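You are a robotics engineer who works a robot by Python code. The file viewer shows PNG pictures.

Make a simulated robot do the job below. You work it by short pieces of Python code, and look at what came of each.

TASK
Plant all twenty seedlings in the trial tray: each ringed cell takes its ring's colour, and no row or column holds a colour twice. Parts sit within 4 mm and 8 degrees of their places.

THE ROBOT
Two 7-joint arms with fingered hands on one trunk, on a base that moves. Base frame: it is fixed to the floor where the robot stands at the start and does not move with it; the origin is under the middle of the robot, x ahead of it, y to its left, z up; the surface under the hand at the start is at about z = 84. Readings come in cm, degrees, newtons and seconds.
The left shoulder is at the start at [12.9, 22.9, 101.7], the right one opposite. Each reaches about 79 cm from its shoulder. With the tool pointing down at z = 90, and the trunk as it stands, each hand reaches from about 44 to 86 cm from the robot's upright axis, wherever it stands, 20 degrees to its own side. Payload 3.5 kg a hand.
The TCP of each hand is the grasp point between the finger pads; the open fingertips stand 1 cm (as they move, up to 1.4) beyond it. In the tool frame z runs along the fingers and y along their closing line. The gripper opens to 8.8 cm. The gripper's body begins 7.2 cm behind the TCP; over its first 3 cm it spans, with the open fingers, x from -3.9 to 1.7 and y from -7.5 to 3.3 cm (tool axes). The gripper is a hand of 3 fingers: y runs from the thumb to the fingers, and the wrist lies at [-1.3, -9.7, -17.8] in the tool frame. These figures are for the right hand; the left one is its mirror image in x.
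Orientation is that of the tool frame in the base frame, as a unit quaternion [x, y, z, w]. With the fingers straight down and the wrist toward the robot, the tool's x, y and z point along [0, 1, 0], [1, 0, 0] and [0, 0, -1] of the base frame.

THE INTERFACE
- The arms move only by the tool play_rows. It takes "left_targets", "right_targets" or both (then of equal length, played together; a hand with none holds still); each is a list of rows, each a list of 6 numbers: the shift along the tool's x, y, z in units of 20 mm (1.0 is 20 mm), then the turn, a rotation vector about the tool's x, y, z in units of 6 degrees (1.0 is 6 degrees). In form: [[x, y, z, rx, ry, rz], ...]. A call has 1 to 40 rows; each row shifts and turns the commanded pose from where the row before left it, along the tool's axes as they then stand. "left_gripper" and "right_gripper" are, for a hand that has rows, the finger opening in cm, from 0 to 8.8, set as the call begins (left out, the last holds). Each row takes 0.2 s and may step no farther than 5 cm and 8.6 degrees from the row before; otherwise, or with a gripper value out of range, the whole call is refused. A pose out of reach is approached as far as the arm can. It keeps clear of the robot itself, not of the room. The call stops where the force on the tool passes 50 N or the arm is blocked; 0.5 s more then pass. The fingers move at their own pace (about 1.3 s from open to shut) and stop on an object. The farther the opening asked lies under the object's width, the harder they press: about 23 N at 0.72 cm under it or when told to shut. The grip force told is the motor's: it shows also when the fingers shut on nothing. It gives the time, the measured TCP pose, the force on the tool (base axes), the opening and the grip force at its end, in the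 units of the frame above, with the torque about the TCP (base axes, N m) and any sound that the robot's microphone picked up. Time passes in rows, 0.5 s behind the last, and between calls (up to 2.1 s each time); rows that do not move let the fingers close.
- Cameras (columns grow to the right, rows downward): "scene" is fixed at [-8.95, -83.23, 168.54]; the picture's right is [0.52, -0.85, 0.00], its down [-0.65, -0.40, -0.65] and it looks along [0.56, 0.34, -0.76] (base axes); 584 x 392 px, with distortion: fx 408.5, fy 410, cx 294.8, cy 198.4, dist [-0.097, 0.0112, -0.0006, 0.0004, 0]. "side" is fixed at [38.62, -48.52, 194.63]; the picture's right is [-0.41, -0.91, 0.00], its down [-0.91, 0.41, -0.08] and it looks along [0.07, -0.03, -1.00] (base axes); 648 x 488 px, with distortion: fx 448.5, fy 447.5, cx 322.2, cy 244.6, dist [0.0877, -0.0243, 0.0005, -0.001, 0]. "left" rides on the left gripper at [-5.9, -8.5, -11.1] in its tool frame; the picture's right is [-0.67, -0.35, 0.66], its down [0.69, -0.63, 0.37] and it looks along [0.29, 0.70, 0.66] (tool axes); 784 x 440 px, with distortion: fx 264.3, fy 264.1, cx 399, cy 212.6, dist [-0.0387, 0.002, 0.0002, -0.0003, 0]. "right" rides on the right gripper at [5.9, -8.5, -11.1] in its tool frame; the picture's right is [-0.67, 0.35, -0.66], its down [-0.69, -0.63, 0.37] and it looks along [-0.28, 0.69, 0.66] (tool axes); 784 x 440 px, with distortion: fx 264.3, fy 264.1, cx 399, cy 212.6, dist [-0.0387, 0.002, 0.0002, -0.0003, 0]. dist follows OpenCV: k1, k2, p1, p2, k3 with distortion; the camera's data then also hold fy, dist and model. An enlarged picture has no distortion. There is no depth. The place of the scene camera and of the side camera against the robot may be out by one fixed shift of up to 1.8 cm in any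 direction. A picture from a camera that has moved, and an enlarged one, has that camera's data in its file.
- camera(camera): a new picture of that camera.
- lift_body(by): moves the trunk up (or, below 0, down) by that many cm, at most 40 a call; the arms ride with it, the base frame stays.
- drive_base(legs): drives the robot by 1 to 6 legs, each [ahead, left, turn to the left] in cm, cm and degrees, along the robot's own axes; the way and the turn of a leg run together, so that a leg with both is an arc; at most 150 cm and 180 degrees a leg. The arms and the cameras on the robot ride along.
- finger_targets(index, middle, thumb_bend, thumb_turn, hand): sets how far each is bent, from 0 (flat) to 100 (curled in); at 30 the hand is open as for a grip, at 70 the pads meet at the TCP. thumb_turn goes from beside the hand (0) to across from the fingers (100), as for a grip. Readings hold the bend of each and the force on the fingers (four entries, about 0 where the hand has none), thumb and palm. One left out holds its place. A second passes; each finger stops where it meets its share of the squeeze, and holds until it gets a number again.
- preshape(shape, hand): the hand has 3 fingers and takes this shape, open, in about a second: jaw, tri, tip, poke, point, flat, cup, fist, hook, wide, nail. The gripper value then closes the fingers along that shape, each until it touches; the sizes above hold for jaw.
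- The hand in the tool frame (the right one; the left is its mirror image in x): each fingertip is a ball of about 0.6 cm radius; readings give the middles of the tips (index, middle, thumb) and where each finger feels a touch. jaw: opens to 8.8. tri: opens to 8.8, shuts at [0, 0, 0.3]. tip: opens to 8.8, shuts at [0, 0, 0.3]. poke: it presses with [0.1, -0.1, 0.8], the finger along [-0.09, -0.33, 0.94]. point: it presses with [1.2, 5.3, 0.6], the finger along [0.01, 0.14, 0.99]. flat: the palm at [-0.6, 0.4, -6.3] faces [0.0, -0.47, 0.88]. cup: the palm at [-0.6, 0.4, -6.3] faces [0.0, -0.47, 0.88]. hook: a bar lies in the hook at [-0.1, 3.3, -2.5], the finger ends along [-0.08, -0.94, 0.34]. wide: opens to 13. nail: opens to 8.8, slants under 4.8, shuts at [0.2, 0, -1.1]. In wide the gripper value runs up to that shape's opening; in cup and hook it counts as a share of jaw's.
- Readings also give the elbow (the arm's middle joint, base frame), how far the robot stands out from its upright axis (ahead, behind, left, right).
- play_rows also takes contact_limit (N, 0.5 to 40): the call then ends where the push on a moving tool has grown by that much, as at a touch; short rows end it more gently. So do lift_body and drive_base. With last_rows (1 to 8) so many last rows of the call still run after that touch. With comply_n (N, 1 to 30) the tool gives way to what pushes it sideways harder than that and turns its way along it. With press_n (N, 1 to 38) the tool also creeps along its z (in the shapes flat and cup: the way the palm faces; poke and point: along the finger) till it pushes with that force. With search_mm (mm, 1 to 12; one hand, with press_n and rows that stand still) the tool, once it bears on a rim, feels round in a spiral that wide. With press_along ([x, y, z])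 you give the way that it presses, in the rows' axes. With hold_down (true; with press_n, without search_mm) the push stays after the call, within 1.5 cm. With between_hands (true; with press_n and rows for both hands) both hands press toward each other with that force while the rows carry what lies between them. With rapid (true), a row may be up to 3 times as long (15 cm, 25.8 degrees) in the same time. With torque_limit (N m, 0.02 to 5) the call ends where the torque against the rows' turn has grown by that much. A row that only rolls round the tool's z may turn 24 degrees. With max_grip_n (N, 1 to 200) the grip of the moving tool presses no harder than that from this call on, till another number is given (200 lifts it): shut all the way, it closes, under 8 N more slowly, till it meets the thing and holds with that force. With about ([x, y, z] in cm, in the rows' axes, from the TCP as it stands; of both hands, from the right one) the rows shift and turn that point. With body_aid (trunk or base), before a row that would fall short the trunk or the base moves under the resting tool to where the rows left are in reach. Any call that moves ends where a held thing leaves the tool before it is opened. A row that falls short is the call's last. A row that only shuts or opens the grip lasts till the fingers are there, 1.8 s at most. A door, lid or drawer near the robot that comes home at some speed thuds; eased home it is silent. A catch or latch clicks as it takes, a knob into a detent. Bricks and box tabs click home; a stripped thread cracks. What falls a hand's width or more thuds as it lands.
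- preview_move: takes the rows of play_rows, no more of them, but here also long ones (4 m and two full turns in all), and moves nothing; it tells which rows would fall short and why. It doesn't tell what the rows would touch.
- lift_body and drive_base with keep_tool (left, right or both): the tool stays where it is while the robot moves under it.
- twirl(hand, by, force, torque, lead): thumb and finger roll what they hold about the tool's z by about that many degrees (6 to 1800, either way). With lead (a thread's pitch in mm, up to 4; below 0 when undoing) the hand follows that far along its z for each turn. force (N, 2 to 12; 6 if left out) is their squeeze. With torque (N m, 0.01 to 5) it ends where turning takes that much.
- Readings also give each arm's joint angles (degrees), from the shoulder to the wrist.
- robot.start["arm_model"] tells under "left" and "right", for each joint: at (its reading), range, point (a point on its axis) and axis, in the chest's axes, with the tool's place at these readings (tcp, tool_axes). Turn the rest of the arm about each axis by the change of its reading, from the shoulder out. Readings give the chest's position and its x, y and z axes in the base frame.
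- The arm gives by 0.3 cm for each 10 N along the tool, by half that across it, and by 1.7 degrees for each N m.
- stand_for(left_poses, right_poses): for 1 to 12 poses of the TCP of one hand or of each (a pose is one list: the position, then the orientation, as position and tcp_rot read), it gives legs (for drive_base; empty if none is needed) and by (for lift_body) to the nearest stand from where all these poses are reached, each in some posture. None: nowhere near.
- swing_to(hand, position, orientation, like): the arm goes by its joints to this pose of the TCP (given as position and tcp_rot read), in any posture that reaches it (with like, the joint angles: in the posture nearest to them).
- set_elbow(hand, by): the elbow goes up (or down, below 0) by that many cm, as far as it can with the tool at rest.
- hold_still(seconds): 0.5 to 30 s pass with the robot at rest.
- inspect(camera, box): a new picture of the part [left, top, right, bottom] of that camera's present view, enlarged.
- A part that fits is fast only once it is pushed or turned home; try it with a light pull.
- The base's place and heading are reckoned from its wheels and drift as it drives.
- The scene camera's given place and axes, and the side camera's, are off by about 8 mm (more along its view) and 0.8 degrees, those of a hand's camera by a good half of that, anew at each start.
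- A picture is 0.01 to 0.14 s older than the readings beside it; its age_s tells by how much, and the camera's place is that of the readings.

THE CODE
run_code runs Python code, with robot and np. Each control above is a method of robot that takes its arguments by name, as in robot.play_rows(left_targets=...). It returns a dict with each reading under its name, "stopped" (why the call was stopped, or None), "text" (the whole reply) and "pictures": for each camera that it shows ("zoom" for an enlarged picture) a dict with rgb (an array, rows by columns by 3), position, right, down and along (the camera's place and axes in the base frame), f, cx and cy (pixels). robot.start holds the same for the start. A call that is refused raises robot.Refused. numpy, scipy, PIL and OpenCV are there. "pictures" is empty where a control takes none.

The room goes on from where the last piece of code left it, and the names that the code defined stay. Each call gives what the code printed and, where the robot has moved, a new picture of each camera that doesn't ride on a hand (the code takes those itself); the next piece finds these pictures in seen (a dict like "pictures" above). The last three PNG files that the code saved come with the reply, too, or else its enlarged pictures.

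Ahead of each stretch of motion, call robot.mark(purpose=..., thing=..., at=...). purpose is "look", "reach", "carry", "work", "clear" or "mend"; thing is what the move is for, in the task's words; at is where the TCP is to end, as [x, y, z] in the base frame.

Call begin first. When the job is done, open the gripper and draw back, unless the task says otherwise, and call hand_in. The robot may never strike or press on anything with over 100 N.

Request:
begin()

```text
The code runs in /workdir/runs/start0.
clock: 0.0
left_position: [46.5, -5.44, 117.86]
left_tcp_rot: [0.706, 0.708, -0.001, 0.0]
left_force: [0.9, -0.9, -0.5]
left_wrist_torque: [0.02, 0.0, -0.05]
left_gripper_width: 8.78
left_grasp_force: 0.1
left_shape: jaw
left_bend: [30.0, 30.0, 30.0, 97.0]
left_finger forces: [0.0, 0.0, 0.0, 0.0, 0.0, 0.1]
left_fingertips: [[-0.49, 4.9, 0.21], [0.9, 5.0, 0.28], [-0.01, -5.06, 0.19]]
left_joint angles: [163.3, 38.4, -83.4, 77.6, 146.6, -119.1, 114.5]
left_elbow: [30.74, 22.57, 126.48]
right_position: [34.31, -40.35, 112.56]
right_tcp_rot: [0.707, 0.707, 0.0, 0.0]
right_force: [-0.8, -0.7, -0.4]
right_wrist_torque: [0.03, 0.02, -0.04]
right_gripper_width: 8.74
right_grasp_force: 0.1
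right_shape: jaw
right_bend: [30.0, 30.0, 30.0, 97.0]
right_finger forces: [0.0, 0.1, 0.0, 0.0, 0.0, 0.0]
right_fingertips: [[0.52, 4.77, 0.19], [-0.88, 4.96, 0.36], [-0.01, -4.97, 0.12]]
right_joint angles: [-32.6, 99.7, 114.9, 109.2, 163.8, -142.5, 87.2]
right_elbow: [11.18, -52.98, 107.54]
trunk travel left (down, up): [-8.9, 36.5]
robot x, y, heading: [0.16, 0.06, 0.2]
stands out: [52.9, 24.3, 29.4, 59.8]
chest position: [7.7, -0.09, 99.66]
chest axes: [[0.9384, 0.0006, -0.3455], [0.0, 1.0, 0.0017], [0.3455, -0.0016, 0.9384]]
at 0 s; pictures: scene, side
```

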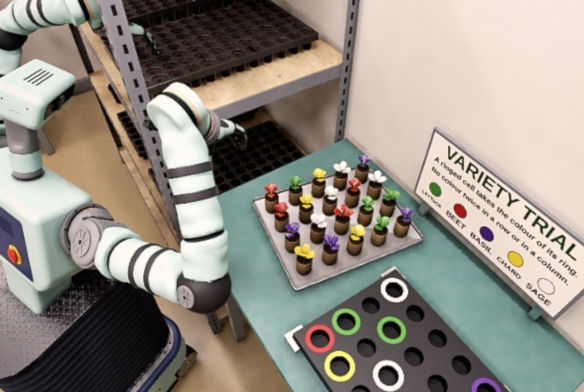

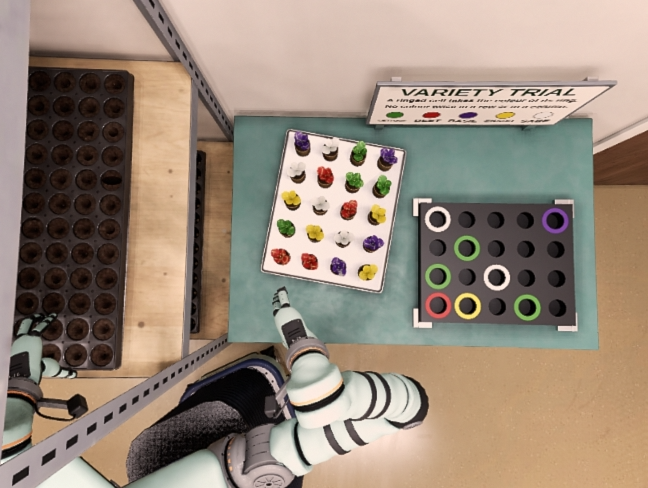

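```python
import numpy as np, cv2
from PIL import Image
print(robot.start.keys())
print(robot.start['arm_model'])
for k,v in robot.start['pictures'].items():
    print(k,{a:b for a,b in v.items() if a!='rgb'})
z1=robot.inspect(camera='side',box=[250,115,420,300])
z2=robot.inspect(camera='side',box=[400,185,590,340])
z3=robot.inspect(camera='scene',box=[240,140,430,300])
for i,z in enumerate([z1,z2,z3]):
    p=z['pictures']['zoom']; print({a:b for a,b in p.items() if a!='rgb'},p['rgb'].shape)
    Image.fromarray(p['rgb']).save(f'z{i}.png')
```

```text
dict_keys(['stopped', 'text', 'clock', 'left_position', 'left_tcp_rot', 'left_force', 'left_wrist_torque', 'left_gripper_width', 'left_grasp_force', 'left_shape', 'left_bend', 'left_finger forces', 'left_fingertips', 'left_joint angles', 'left_elbow', 'right_position', 'right_tcp_rot', 'right_force', 'right_wrist_torque', 'right_gripper_width', 'right_grasp_force', 'right_shape', 'right_bend', 'right_finger forces', 'right_fingertips', 'right_joint angles', 'right_elbow', 'trunk travel left (down, up)', 'robot x, y, heading', 'stands out', 'chest position', 'chest axes', 'pictures', 'arm_model'])
{'left': {'at': [163.25, 38.42, -83.42, 77.61, 146.56, -119.07, 114.54], 'range': [[-66.0, 170.0], [-23.0, 147.0], [-147.0, 147.0], [2.0, 144.0], [-164.0, 164.0], [-164.0, 164.0], [-172.0, 172.0]], 'point': [[3.64, 17.47, 0.0], [4.2, 23.07, 3.72], [6.6, 23.82, 12.4], [12.17, 22.71, 32.9], [13.38, 14.82, 38.23], [14.36, -3.74, 43.92], [18.99, -3.75, 40.95]], 'axis': [[0.0004, -0.9558, -0.294], [-0.9586, -0.0841, 0.2721], [-0.2653, -0.0836, -0.9605], [0.9641, -0.0303, -0.2637], [-0.0501, 0.9549, -0.2926], [-0.8461, 0.3586, -0.3944], [-0.842, 0.0016, 0.5396]], 'slides': [False, False, False, False, False, False, False], 'tcp': [29.62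, -5.05, 30.62], 'tool_axes': [[0.0001, 1.0, -0.0028], [0.9376, 0.0009, 0.3477], [0.3477, -0.0027, -0.9376]]}, 'right': {'at': [-32.57, 99.71, 114.89, 109.19, 163.76, -142.48, 87.2], 'range': [[-66.0, 170.0], [-23.0, 147.0], [-147.0, 147.0], [2.0, 144.0], [-164.0, 164.0], [-164.0, 164.0], [-172.0, 172.0]], 'point': [[3.62, -17.13, 0.06], [2.54, -23.77, 0.37], [1.9, -32.62, 2.08], [0.76, -52.74, 8.89], [1.99, -50.75, 18.19], [4.76, -41.19, 34.89], [9.4, -41.21, 31.92]], 'axis': [[-0.0016, -0.9549, 0.2971], [-0.8444, 0.1605, 0.5112], [-0.0713, -0.9793, 0.1896], [-0.9894, 0.0935, 0.1109], [0.1428, 0.4916, 0.859], [0.8877, -0.0416, 0.4585], [0.842, -0.0027, -0.5395]], 'slides': [False, False, False, False, False, False, False], 'tcp': [20.03, -39.98, 21.58], 'tool_axes': [[0.001, 1.0, -0.0035], [0.9376, 0.0003, 0.3477], [0.3477, -0.0036, -0.9376]]}}
scene {'position': array([ -8.95, -83.23, 168.54]), 'right': array([ 0.5228, -0.8525,  0.    ]), 'down': array([-0.6454, -0.3958, -0.6533]), 'along': array([ 0.5569,  0.3415, -0.7571]), 'f': 408.5, 'cx': 294.8, 'cy': 198.4, 'fy': 410.0, 'dist': array([-0.097 ,  0.0112, -0.0006,  0.0004,  0.    ]), 'model': 'radial', 'age_s': 0.039}
right {'position': array([ 25.88, -34.44, 123.73]), 'right': array([ 0.3487, -0.67  ,  0.6555]), 'down': array([-0.6302, -0.6853, -0.3652]), 'along': array([ 0.6938, -0.2857, -0.6611]), 'f': 264.3, 'cx': 399.0, 'cy': 212.6, 'fy': 264.1, 'dist': array([-0.0387,  0.002 ,  0.0002, -0.0003,  0.    ]), 'model': 'radial', 'age_s': 0.017}
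left {'position': array([ 38.07, -11.33, 128.96]), 'right': array([-0.3494, -0.6701, -0.655 ]), 'down': array([-0.6311,  0.6849, -0.3641]), 'along': array([ 0.6926,  0.2862, -0.6621]), 'f': 264.3, 'cx': 399.0, 'cy': 212.6, 'fy': 264.1, 'dist': array([-0.0387,  0.002 ,  0.0002, -0.0003,  0.    ]), 'model': 'radial', 'age_s': 0.024}
side {'position': array([ 38.62, -48.52, 194.63]), 'right': array([-0.4141, -0.9102,  0.    ]), 'down': array([-0.9075,  0.4129, -0.077 ]), 'along': array([ 0.0701, -0.0319, -0.997 ]), 'f': 448.5, 'cx': 322.2, 'cy': 244.6, 'fy': 447.5, 'dist': array([ 0.0877, -0.0243,  0.0005, -0.001 ,  0.    ]), 'model': 'radial', 'age_s': 0.044}
{'position': array([ 38.62, -48.52, 194.63]), 'right': array([-0.4141, -0.9102,  0.    ]), 'down': array([-0.9075,  0.4129, -0.077 ]), 'along': array([ 0.0701, -0.0319, -0.997 ]), 'f': 1185.4, 'cx': 290.3, 'cy': 341.0, 'age_s': 0.044} (488, 648, 3)
{'position': array([ 38.62, -48.52, 194.63]), 'right': array([-0.4141, -0.9102,  0.    ]), 'down': array([-0.9075,  0.4129, -0.077 ]), 'along': array([ 0.0701, -0.0319, -0.997 ]), 'f': 1414.6, 'cx': -210.0, 'cy': 187.8, 'age_s': 0.044} (488, 648, 3)
{'position': array([ -8.95, -83.23, 168.54]), 'right': array([ 0.5228, -0.8525,  0.    ]), 'down': array([-0.6454, -0.3958, -0.6533]), 'along': array([ 0.5569,  0.3415, -0.7571]), 'f': 988.0, 'cx': 192.5, 'cy': 142.2, 'age_s': 0.039} (391, 584, 3)
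at 0 s; pictures: z0.png, z1.png, z2.png
```

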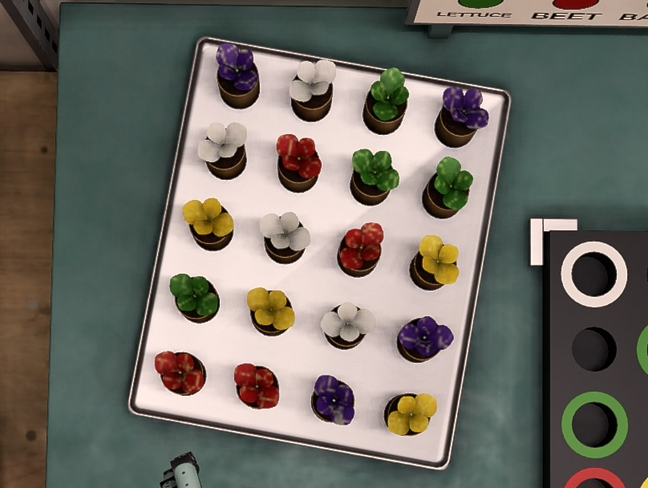

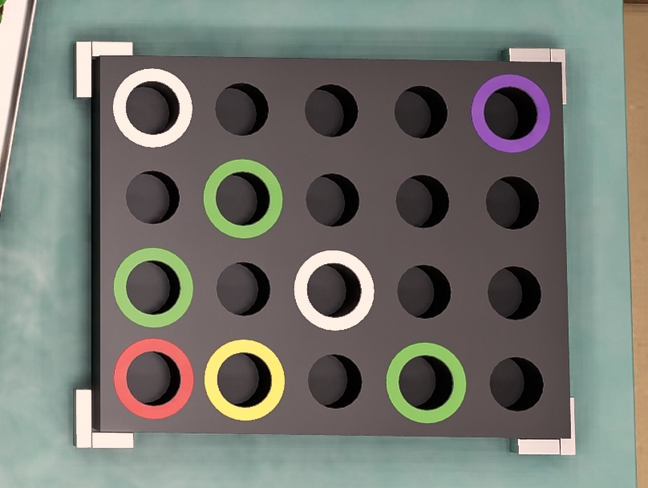

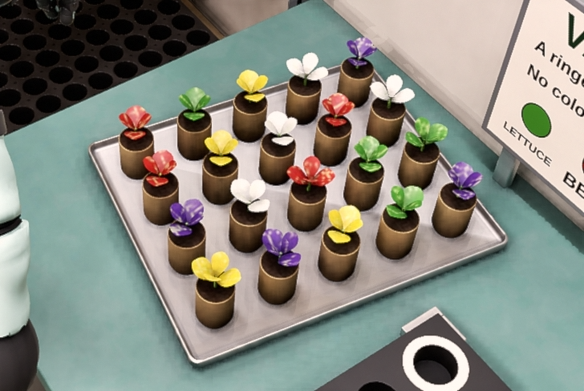

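```python
z1=robot.inspect(camera='scene',box=[275,215,365,285])
z2=robot.inspect(camera='scene',box=[275,260,520,392])
z3=robot.inspect(camera='scene',box=[400,115,584,330])
for i,z in enumerate([z1,z2,z3]):
    p=z['pictures']['zoom']; print({a:b for a,b in p.items() if a!='rgb'},p['rgb'].shape)
    Image.fromarray(p['rgb']).resize((p['rgb'].shape[1]*2,p['rgb'].shape[0]*2),Image.LANCZOS).save(f'z{i}.png')
```

```text
{'position': array([ -8.95, -83.23, 168.54]), 'right': array([ 0.5228, -0.8525,  0.    ]), 'down': array([-0.6454, -0.3958, -0.6533]), 'along': array([ 0.5569,  0.3415, -0.7571]), 'f': 2269.7, 'cx': 150.6, 'cy': -91.8, 'age_s': 0.039} (391, 584, 3)
{'position': array([ -8.95, -83.23, 168.54]), 'right': array([ 0.5228, -0.8525,  0.    ]), 'down': array([-0.6454, -0.3958, -0.6533]), 'along': array([ 0.5569,  0.3415, -0.7571]), 'f': 924.5, 'cx': 45.9, 'cy': -98.6, 'age_s': 0.039} (391, 584, 3)
{'position': array([ -8.95, -83.23, 168.54]), 'right': array([ 0.5228, -0.8525,  0.    ]), 'down': array([-0.6454, -0.3958, -0.6533]), 'along': array([ 0.5569,  0.3415, -0.7571]), 'f': 703.1, 'cx': 27.9, 'cy': 150.8, 'age_s': 0.039} (391, 584, 3)
at 0 s; pictures: z0.png, z1.png, z2.png
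```

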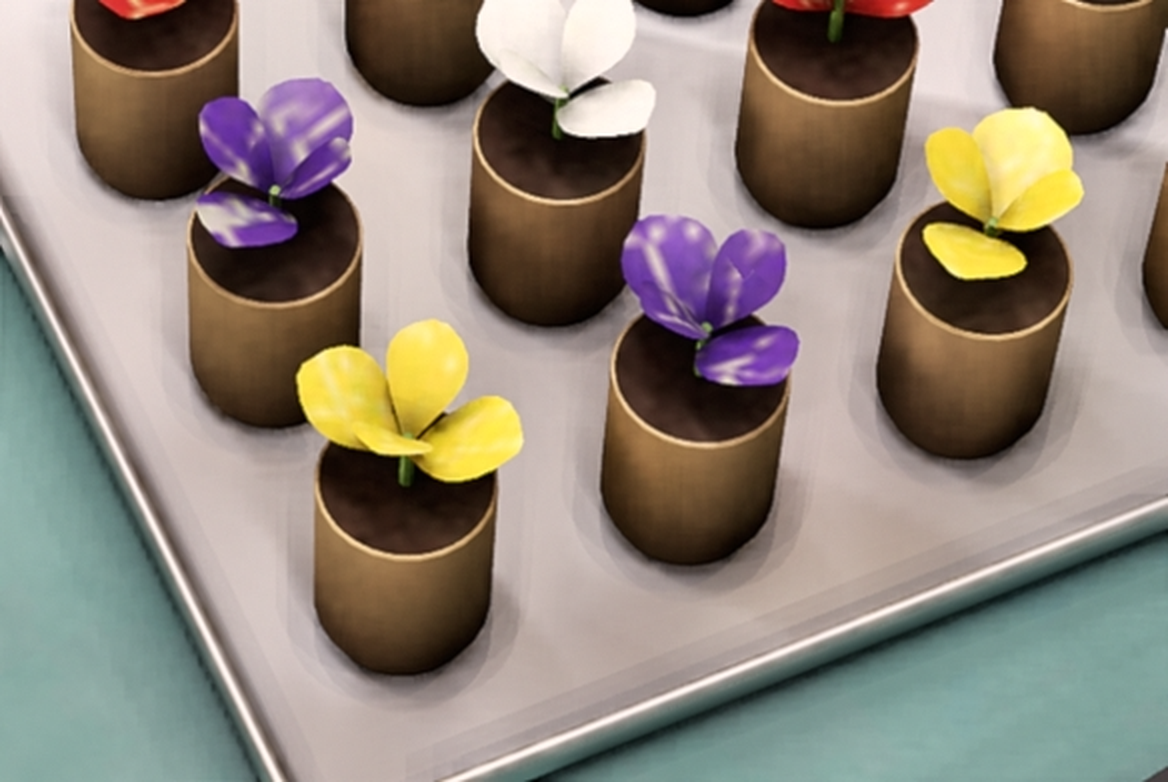

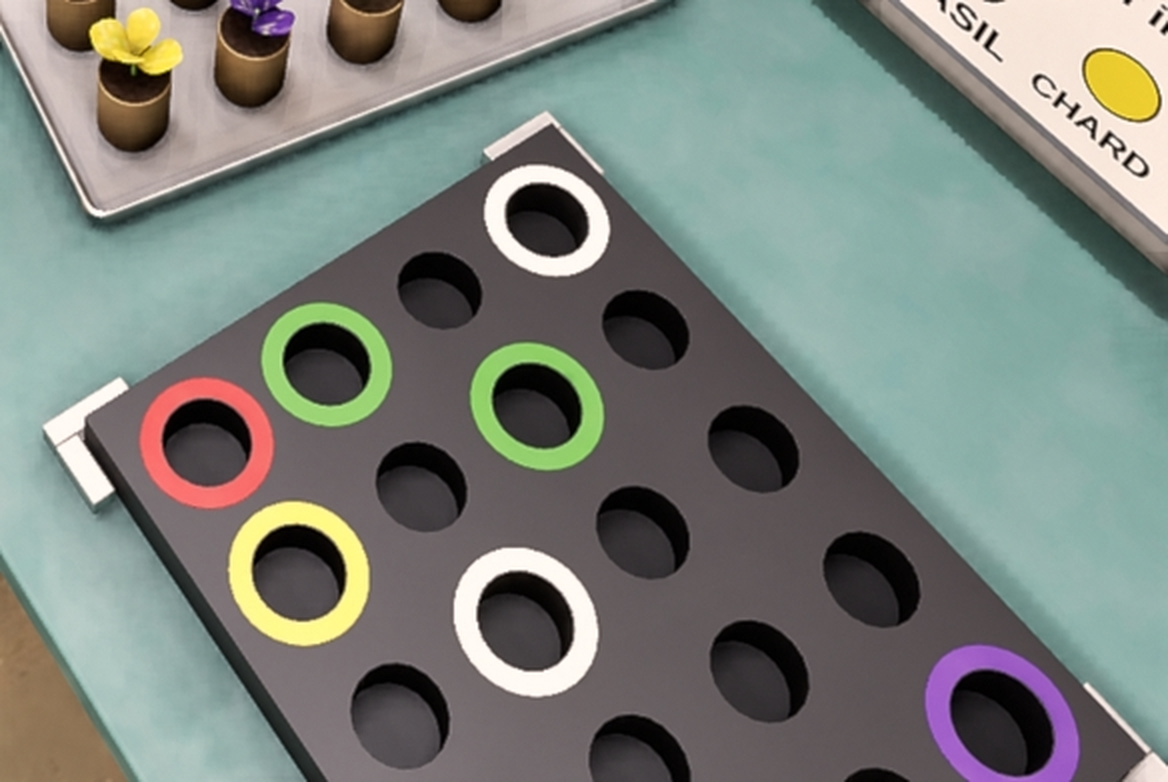

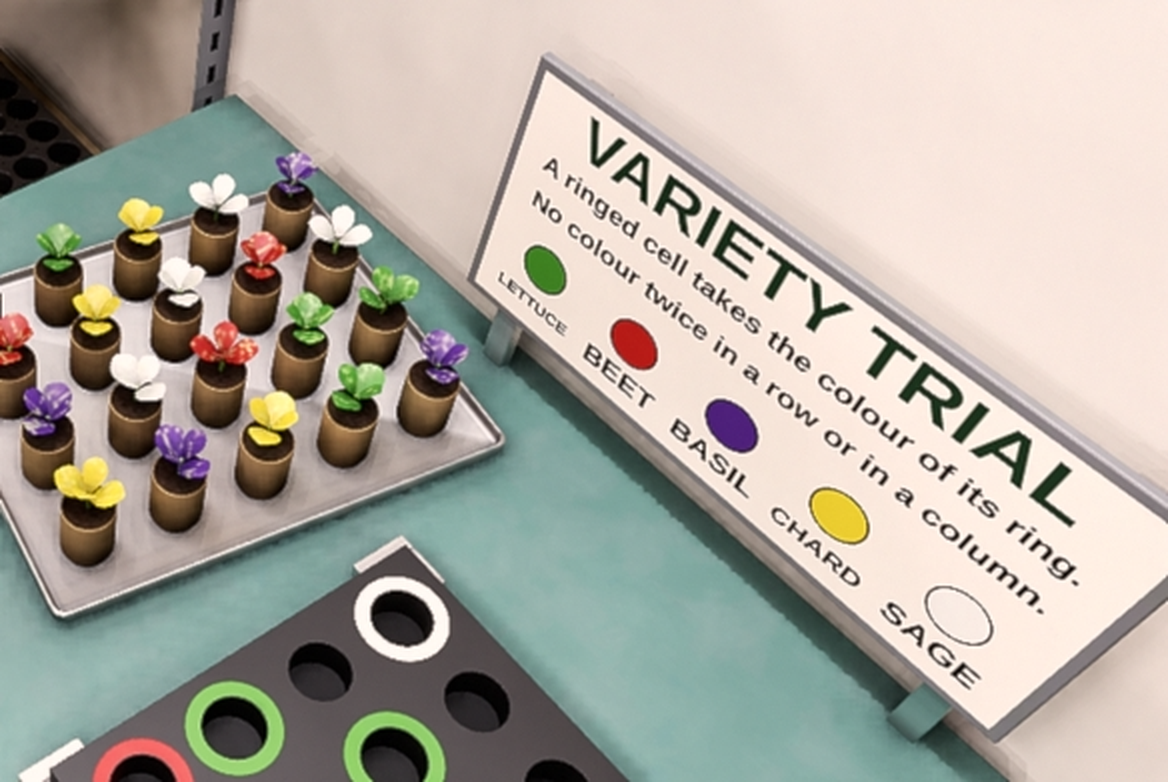

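```python
for c in ['right','left']:
    p=robot.camera(camera=c)['pictures'][c]
    Image.fromarray(p['rgb']).resize((p['rgb'].shape[1]*2,p['rgb'].shape[0]*2),Image.LANCZOS).save(f'{c}.png')
p=robot.camera(camera='side')['pictures']['side']
Image.fromarray(p['rgb']).resize((p['rgb'].shape[1]*2,p['rgb'].shape[0]*2),Image.LANCZOS).save('side.png')
```

```text
at 0 s; pictures: right.png, left.png, side.png
```

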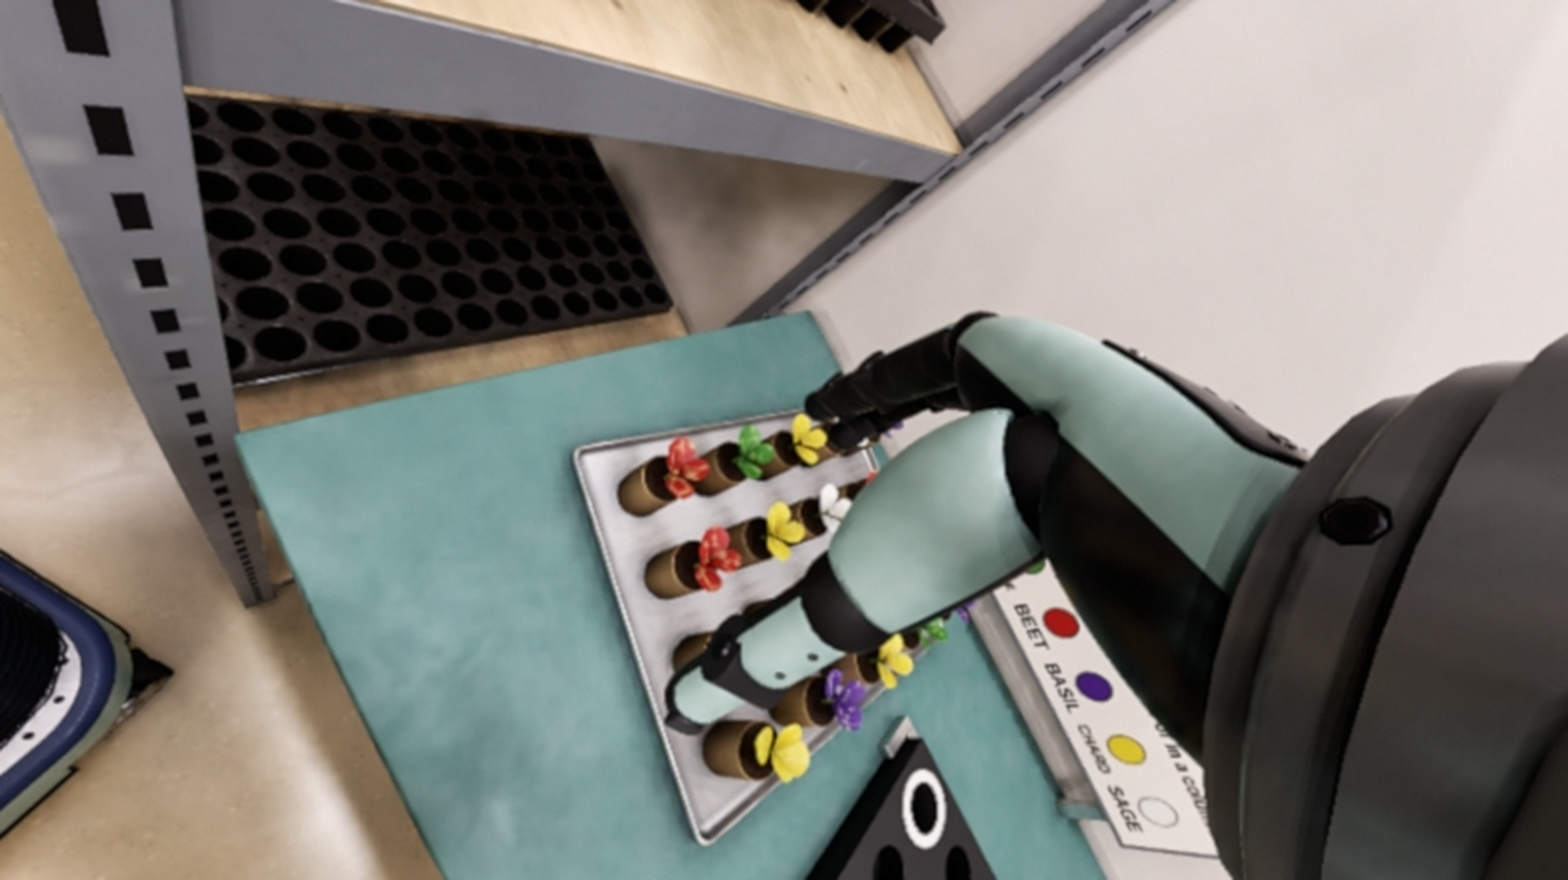

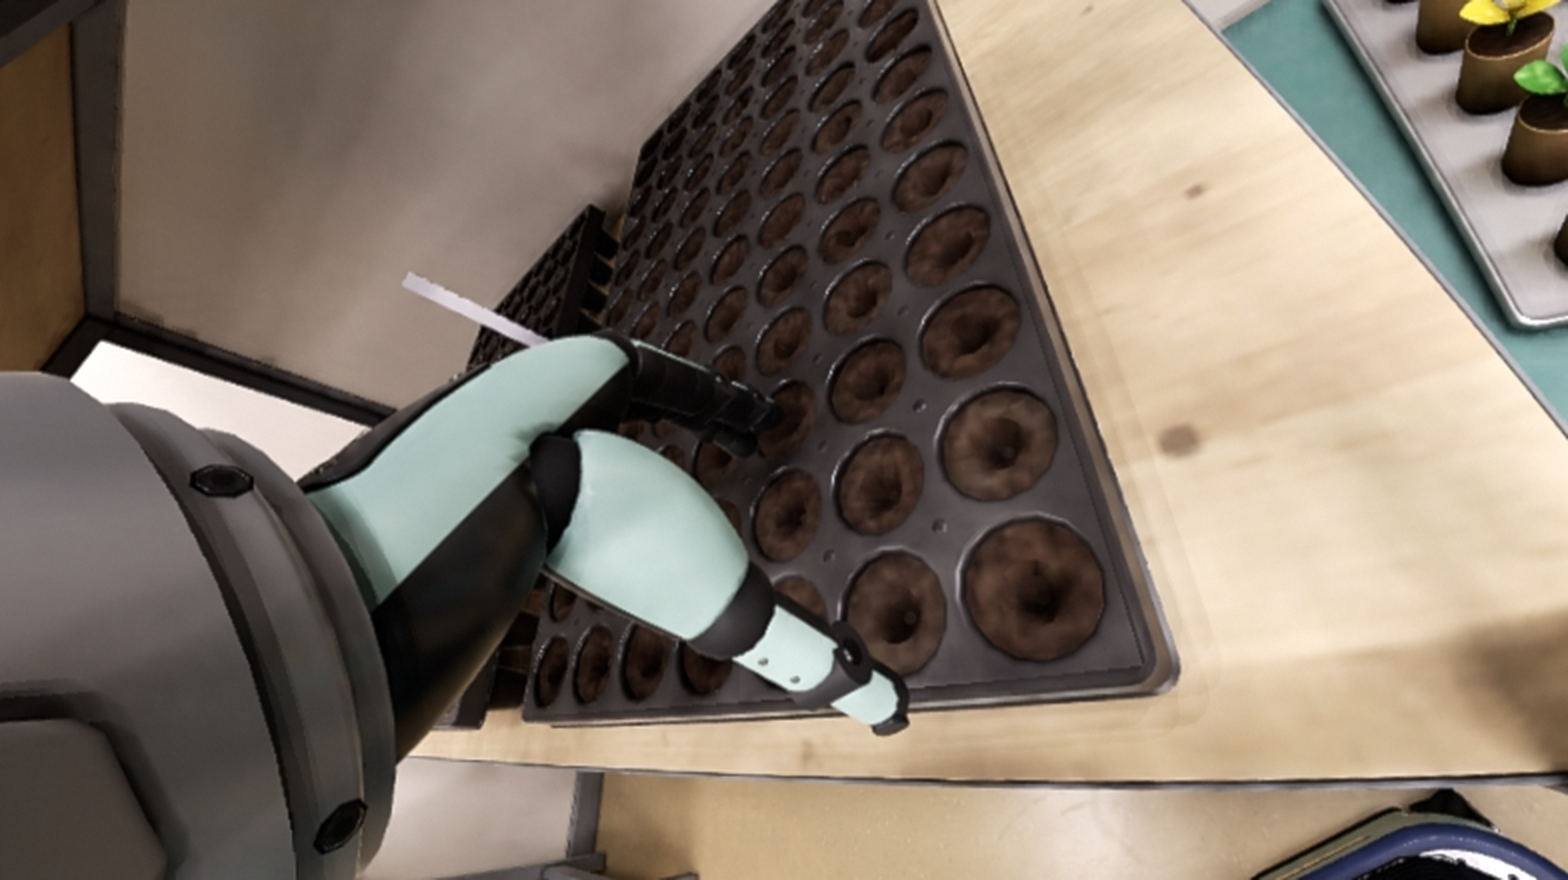

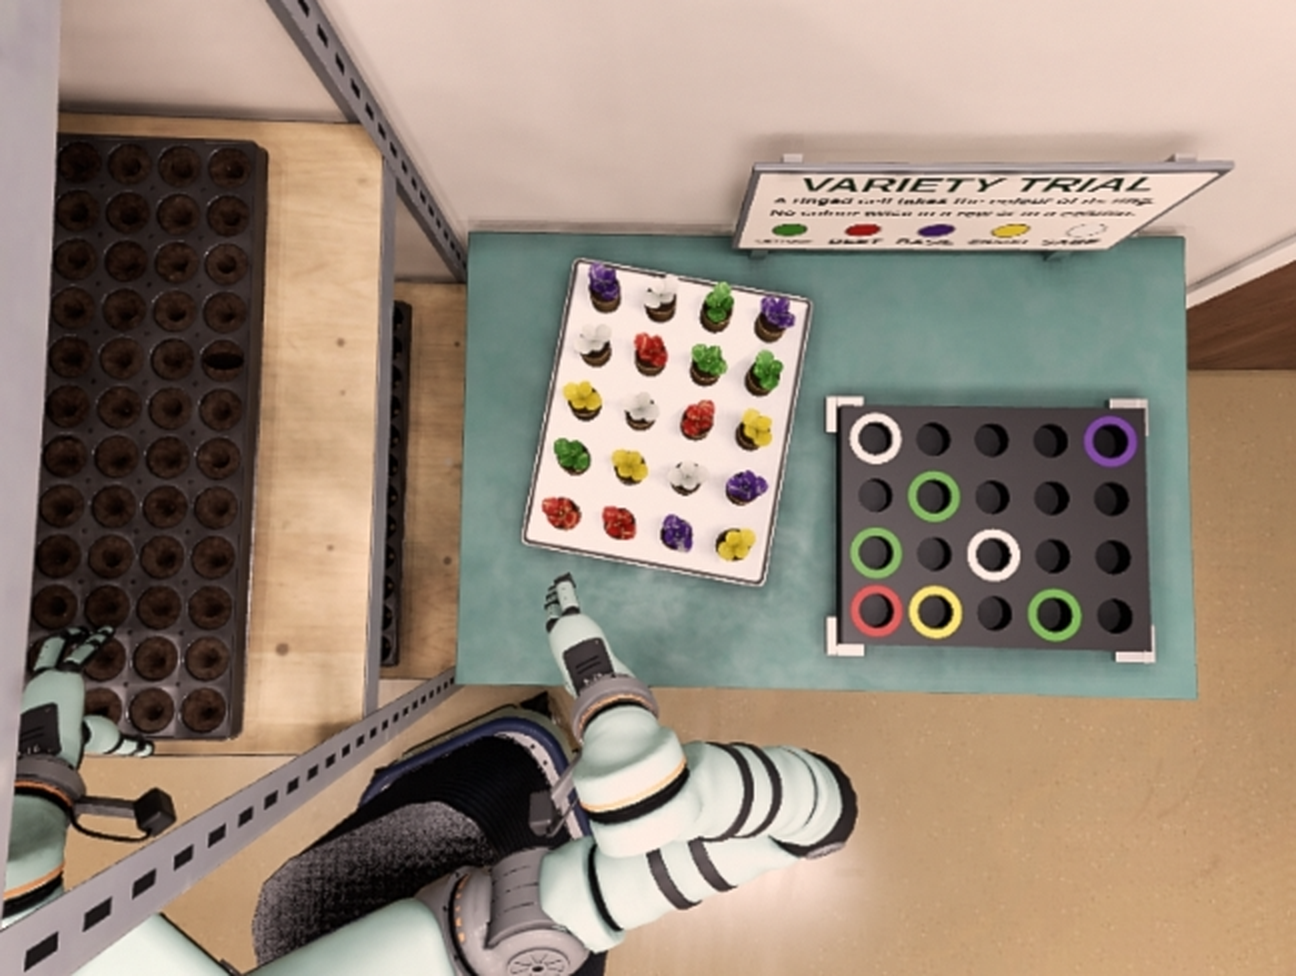

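```python
from scipy.spatial.transform import Rotation as Rot
from scipy.optimize import least_squares
np.set_printoptions(precision=2,suppress=True,linewidth=160)
def camR(p): return np.array([p['right'],p['down'],p['along']],float)  # rows
def ray(p,u,v):
    fy=p.get('fy',p['f']); K=np.array([[p['f'],0,p['cx']],[0,fy,p['cy']],[0,0,1.]])
    d=p.get('dist',None)
    if d is None: x,y=(u-p['cx'])/p['f'],(v-p['cy'])/fy
    else: x,y=cv2.undistortPointsIter(np.array([[[u,v]]],float),K,np.array(d,float),None,None,(3,50,1e-9))[0,0]
    r=camR(p).T@np.array([x,y,1.]); return np.array(p['position'],float),r/np.linalg.norm(r)
def proj(p,X):
    X=np.atleast_2d(X).astype(float); c=(X-np.array(p['position']))@camR(p).T
    x,y=c[:,0]/c[:,2],c[:,1]/c[:,2]; d=p.get('dist',None)
    if d is not None:
        r2=x*x+y*y; k=1+d[0]*r2+d[1]*r2*r2+d[4]*r2**3
        x,y=x*k+2*d[2]*x*y+d[3]*(r2+2*x*x), y*k+d[2]*(r2+2*y*y)+2*d[3]*x*y
    return np.c_[p['f']*x+p['cx'],p.get('fy',p['f'])*y+p['cy']]
def onz(p,u,v,z):
    o,r=ray(p,u,v); return o+r*(z-o[2])/r[2]
def tri(*obs):
    A=np.zeros((3,3));b=np.zeros(3);rs=[]
    for p,u,v in obs:
        o,r=ray(p,u,v);M=np.eye(3)-np.outer(r,r);A+=M;b+=M@o;rs.append((o,M))
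    X=np.linalg.solve(A,b); return X,[round(float(np.linalg.norm(M@(X-o))),2) for o,M in rs]
P0=robot.start['pictures']; SD,SC,RH,LH=P0['side'],P0['scene'],P0['right'],P0['left']
print('table far-left',tri((SD,234.5,116),(SC,348,138),(RH,404.5,156)))
print('table near-left',tri((SD,228,342),(RH,118,218)))
print('tray near-left',tri((SD,262,271),(SC,252,201),(RH,288,225)))
print('tray near-right',tri((SD,382,292),(SC,296,290),(RH,352,421)))
print('tray far-right',tri((SD,406,149.5),(SC,424,238)))
print('white ring',tri((SD,437.5,219),(SC,394.5,290),(RH,462,404)))
print('white ring',tri((SD,437.5,219),(SC,394.5,290)))
print('white ring',tri((SD,437.5,219),(RH,462,404)))
print('red ring',tri((SD,438,305.5),(SC,320,338)))
print('purple ring',tri((SD,555,220),(SC,487,390)))
for n,(u,v) in dict(nl=(228,342),nr=(598,349),fr=(593,118),fl=(234.5,116)).items(): print(n,onz(SD,u,v,84))
print('post foot', onz(RH,128,302,0))
print('sign top',tri((SD,377,81),(SC,435,127)))
```

```text
table far-left (array([ 85.46, -45.45,  82.66]), [0.05, 0.5, 0.45])
table near-left (array([ 34.31, -21.53,  83.42]), [0.08, 0.08])
tray near-left (array([ 46.58, -35.87,  84.46]), [0.08, 0.45, 0.47])
tray near-right (array([ 29.8 , -60.28,  84.82]), [0.19, 0.48, 0.43])
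tray far-right (array([ 59.17, -80.5 ,  84.34]), [0.47, 0.47])
white ring (array([ 40.26, -79.63,  87.05]), [0.15, 0.52, 0.41])
white ring (array([ 40.21, -79.67,  86.48]), [0.28, 0.28])
white ring (array([ 40.45, -79.62,  87.36]), [0.13, 0.13])
red ring (array([ 21.58, -70.76,  87.07]), [0.16, 0.16])
purple ring (array([  28.64, -103.91,   87.74]), [0.32, 0.32])
nl [ 34.31 -21.59  84.  ]
nr [  -3.08 -101.08   84.  ]
fr [  47.31 -125.46   84.  ]
fl [ 84.96 -45.49  84.  ]
post foot [ 33.84 -18.64   0.  ]
sign top (array([ 68.51, -73.27, 110.62]), [0.52, 0.52])
at 0 s; pictures: none, as the robot has not moved
```

```python
AM=robot.start['arm_model']
def fk_chest(hand,q,allp=False):
    m=AM[hand]; R=np.eye(3); t=np.zeros(3); pts=[]; axs=[]
    for i in range(7):
        a=np.array(m['axis'][i]);a=a/np.linalg.norm(a);p=np.array(m['point'][i])
        pts.append(R@p+t); axs.append(R@a)
        Ri=Rot.from_rotvec(a*np.radians(q[i]-m['at'][i])).as_matrix()
        t=t+R@(p-Ri@p); R=R@Ri
    T=R@np.array(m['tcp'])+t; Rt=R@np.array(m['tool_axes']).T
    return (T,Rt,np.array(pts),np.array(axs)) if allp else (T,Rt)
def fk(hand,q,cp,cR):
    T,Rt,pts,axs=fk_chest(hand,q,True); return cp+cR@T,cR@Rt,pts@cR.T+cp,axs@cR.T
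cp0=np.array(robot.start['chest position']);cR0=np.array(robot.start['chest axes']).T
for h in ['left','right']:
    T,Rt,pts,_=fk(h,robot.start[h+'_joint angles'],cp0,cR0);print(T,robot.start[h+'_position']);print(Rt);print(pts)
TH=np.radians(-25.2); Ax=np.array([np.cos(TH),np.sin(TH),0]);Lx=np.array([-np.sin(TH),np.cos(TH),0])
def toT(X): X=np.asarray(X,float); return np.stack([X@Ax,X@Lx,X[...,2]],-1)
def frT(a,l,z): return a*Ax+l*Lx+np.array([0,0,z])
zs=robot.inspect(camera='side',box=[250,115,420,300])['pictures']['zoom']
zc=robot.inspect(camera='side',box=[400,185,590,340])['pictures']['zoom']
potpx=[[(238,80),(312,92),(385,105),(458,118)],[(226,153),(299,165),(372,178),(445,191)],[(212,226),(286,238),(359,251),(432,264)],[(196,298),(272,311),(345,324),(419,338)],[(182,372),(258,385),(332,399),(407,412)]]
pots=np.array([[onz(zs,u,v,88.7) for u,v in r] for r in potpx])
cellpx=[[(152.5,108),(242,109),(331,110.5),(421,112),(511,113)],[(152.5,197),(243,198.5),(332,200),(422,201.5),(512,203)],[(153,287.5),(243,288.5),(334,290),(424,291.5),(514,293)],[(153.5,379),(244,380),(335,381.5),(426,382.5),(517,384)]]
cells=np.array([[onz(zc,u,v,87) for u,v in r] for r in cellpx])
print(toT(pots)[...,:2].reshape(5,-1));print(toT(cells)[...,:2].reshape(4,-1))
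print('left tcp',toT(np.array(robot.start['left_position'])),'right',toT(np.array(robot.start['right_position'])))
print('shelf near-right corner',tri((SD,187,359),(RH,90,43)))
print('shelf far-right corner',tri((SD,192,65),(RH,480,76),(SC,342,55)))
```

```text
[ 46.03  -5.19 118.18] [46.5, -5.44, 117.86]
[[ 0.  1.  0.]
 [ 1. -0. -0.]
 [-0.  0. -1.]]
[[ 11.12  17.38  98.43]
 [ 12.93  22.98 101.74]
 [ 18.17  23.71 109.06]
 [ 30.47  22.56 126.38]
 [ 33.43  14.66 130.96]
 [ 36.3   -3.91 135.93]
 [ 39.62  -3.91 131.55]]
[ 33.94 -40.09 112.91] [34.31, -40.35, 112.56]
[[-0.  1.  0.]
 [ 1.  0. -0.]
 [-0.  0. -1.]]
[[ 11.12 -17.22  98.44]
 [ 10.21 -23.86  99.09]
 [ 10.2  -32.71 100.9 ]
 [ 11.48 -52.84 107.65]
 [ 15.85 -50.87 115.95]
 [ 24.23 -41.33 130.68]
 [ 27.55 -41.35 126.29]]
[[ 87.59 -22.28  86.56 -29.04  85.44 -35.7   84.32 -42.34]
 [ 80.82 -21.3   79.8  -27.94  78.69 -34.56  77.58 -41.18]
 [ 74.11 -20.15  73.1  -26.85  72.   -33.44  70.91 -40.03]
 [ 67.55 -18.83  66.47 -25.68  65.38 -32.24  64.2  -38.89]
 [ 60.88 -17.7   59.8  -24.52  58.64 -31.14  57.57 -37.85]]
[[ 70.41 -55.06  70.42 -61.91  70.39 -68.73  70.36 -75.63  70.38 -82.52]
 [ 63.57 -55.01  63.54 -61.91  63.52 -68.69  63.49 -75.55  63.46 -82.41]
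 [ 56.68 -55.    56.69 -61.83  56.67 -68.73  56.64 -75.56  56.62 -82.38]
 [ 49.79 -54.99  49.8  -61.82  49.78 -68.69  49.79 -75.56  49.77 -82.43]]
left tcp [ 44.39  14.88 117.86] right [ 48.22 -21.9  112.56]
shelf near-right corner (array([ 35.79, -18.9 , 105.67]), [0.46, 0.46])
shelf far-right corner (array([ 85.82, -41.7 , 109.93]), [1.29, 0.28, 1.12])
at 0 s; pictures: 011_zoom.png, 012_zoom.png
```

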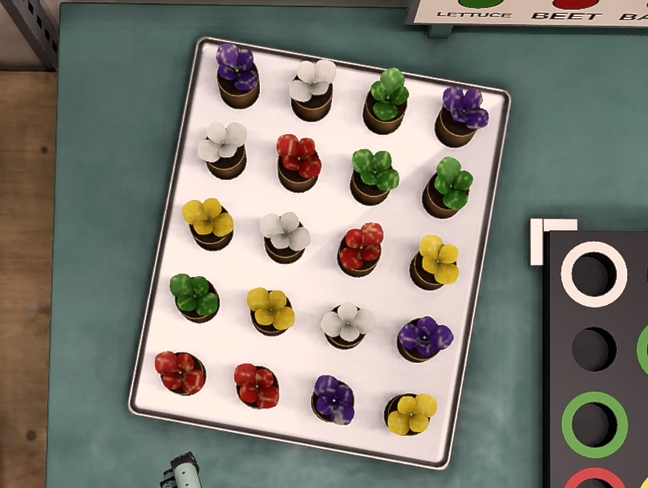

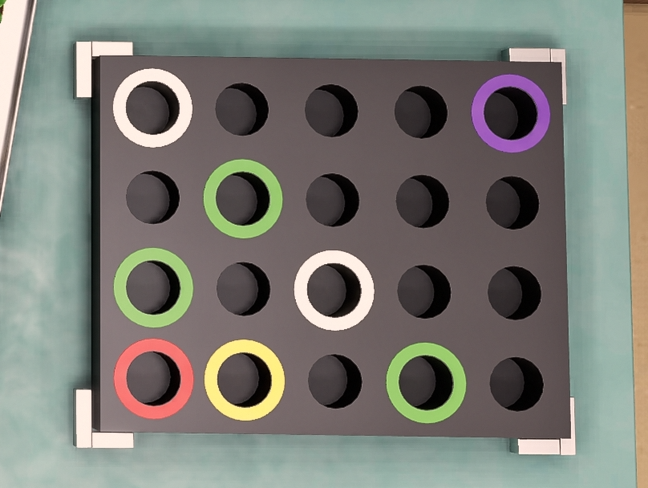

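```python
z1=robot.inspect(camera='scene',box=[100,240,330,392])
z2=robot.inspect(camera='side',box=[100,320,330,488])
z3=robot.inspect(camera='right',box=[0,150,260,440])
for i,z in enumerate([z1,z2,z3]):
    p=z['pictures']['zoom']
    im=(255*(p['rgb']/255.)**0.7).astype(np.uint8)
    Image.fromarray(im).resize((p['rgb'].shape[1]*2,p['rgb'].shape[0]*2),Image.LANCZOS).save(f'z{i}.png')
for z in (0,10,20,30): print(z,onz(SD,275,349,z),onz(SD,181,395,z),onz(SC,198,353,z),onz(RH,87,335,z))
print(tri((SD,275,349),(SC,198,353),(RH,87,335)))
def qz(yawdeg):
    c,s=np.cos(np.radians(yawdeg)),np.sin(np.radians(yawdeg))
    return np.array([[-s,c,0],[c,s,0],[0,0,-1.]]).T   # columns x,y,z
def pose(X,yaw): return list(map(float,X))+list(Rot.from_matrix(qz(yaw)).as_quat())
ps=[pose([*pots[i,j][:2],z],-25.2+38) for i,j,z in [(0,0,87),(0,0,98),(0,3,87),(4,0,87),(4,3,87),(4,3,98)]]+[pose([*cells[i,j][:2],z],-25.2+42) for i,j,z in [(0,0,88),(0,4,88),(3,0,88),(3,4,88),(3,0,98),(3,4,98)]]
r=robot.stand_for(right_poses=ps);print(r)
```

```text
0 [ 20.01 -18.03   0.  ] [19.31 24.91  0.  ] [ 21.45 -17.16   0.  ] [ 21.66 -18.16   0.  ]
10 [ 20.97 -19.59  10.  ] [20.3  21.14 10.  ] [ 19.65 -21.08  10.  ] [ 22.   -19.47  10.  ]
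20 [ 21.92 -21.16  20.  ] [21.29 17.36 20.  ] [ 17.85 -25.    20.  ] [ 22.34 -20.79  20.  ]
30 [ 22.88 -22.73  30.  ] [22.28 13.59 30.  ] [ 16.04 -28.92  30.  ] [ 22.68 -22.1   30.  ]
(array([ 20.98, -18.62,   3.72]), [0.61, 0.2, 0.8])
{'stopped': None, 'text': 'legs: None\nby: None', 'legs': None, 'by': None, 'pictures': {}}
at 0 s; pictures: scene, side, z0.png, z1.png, z2.png
```

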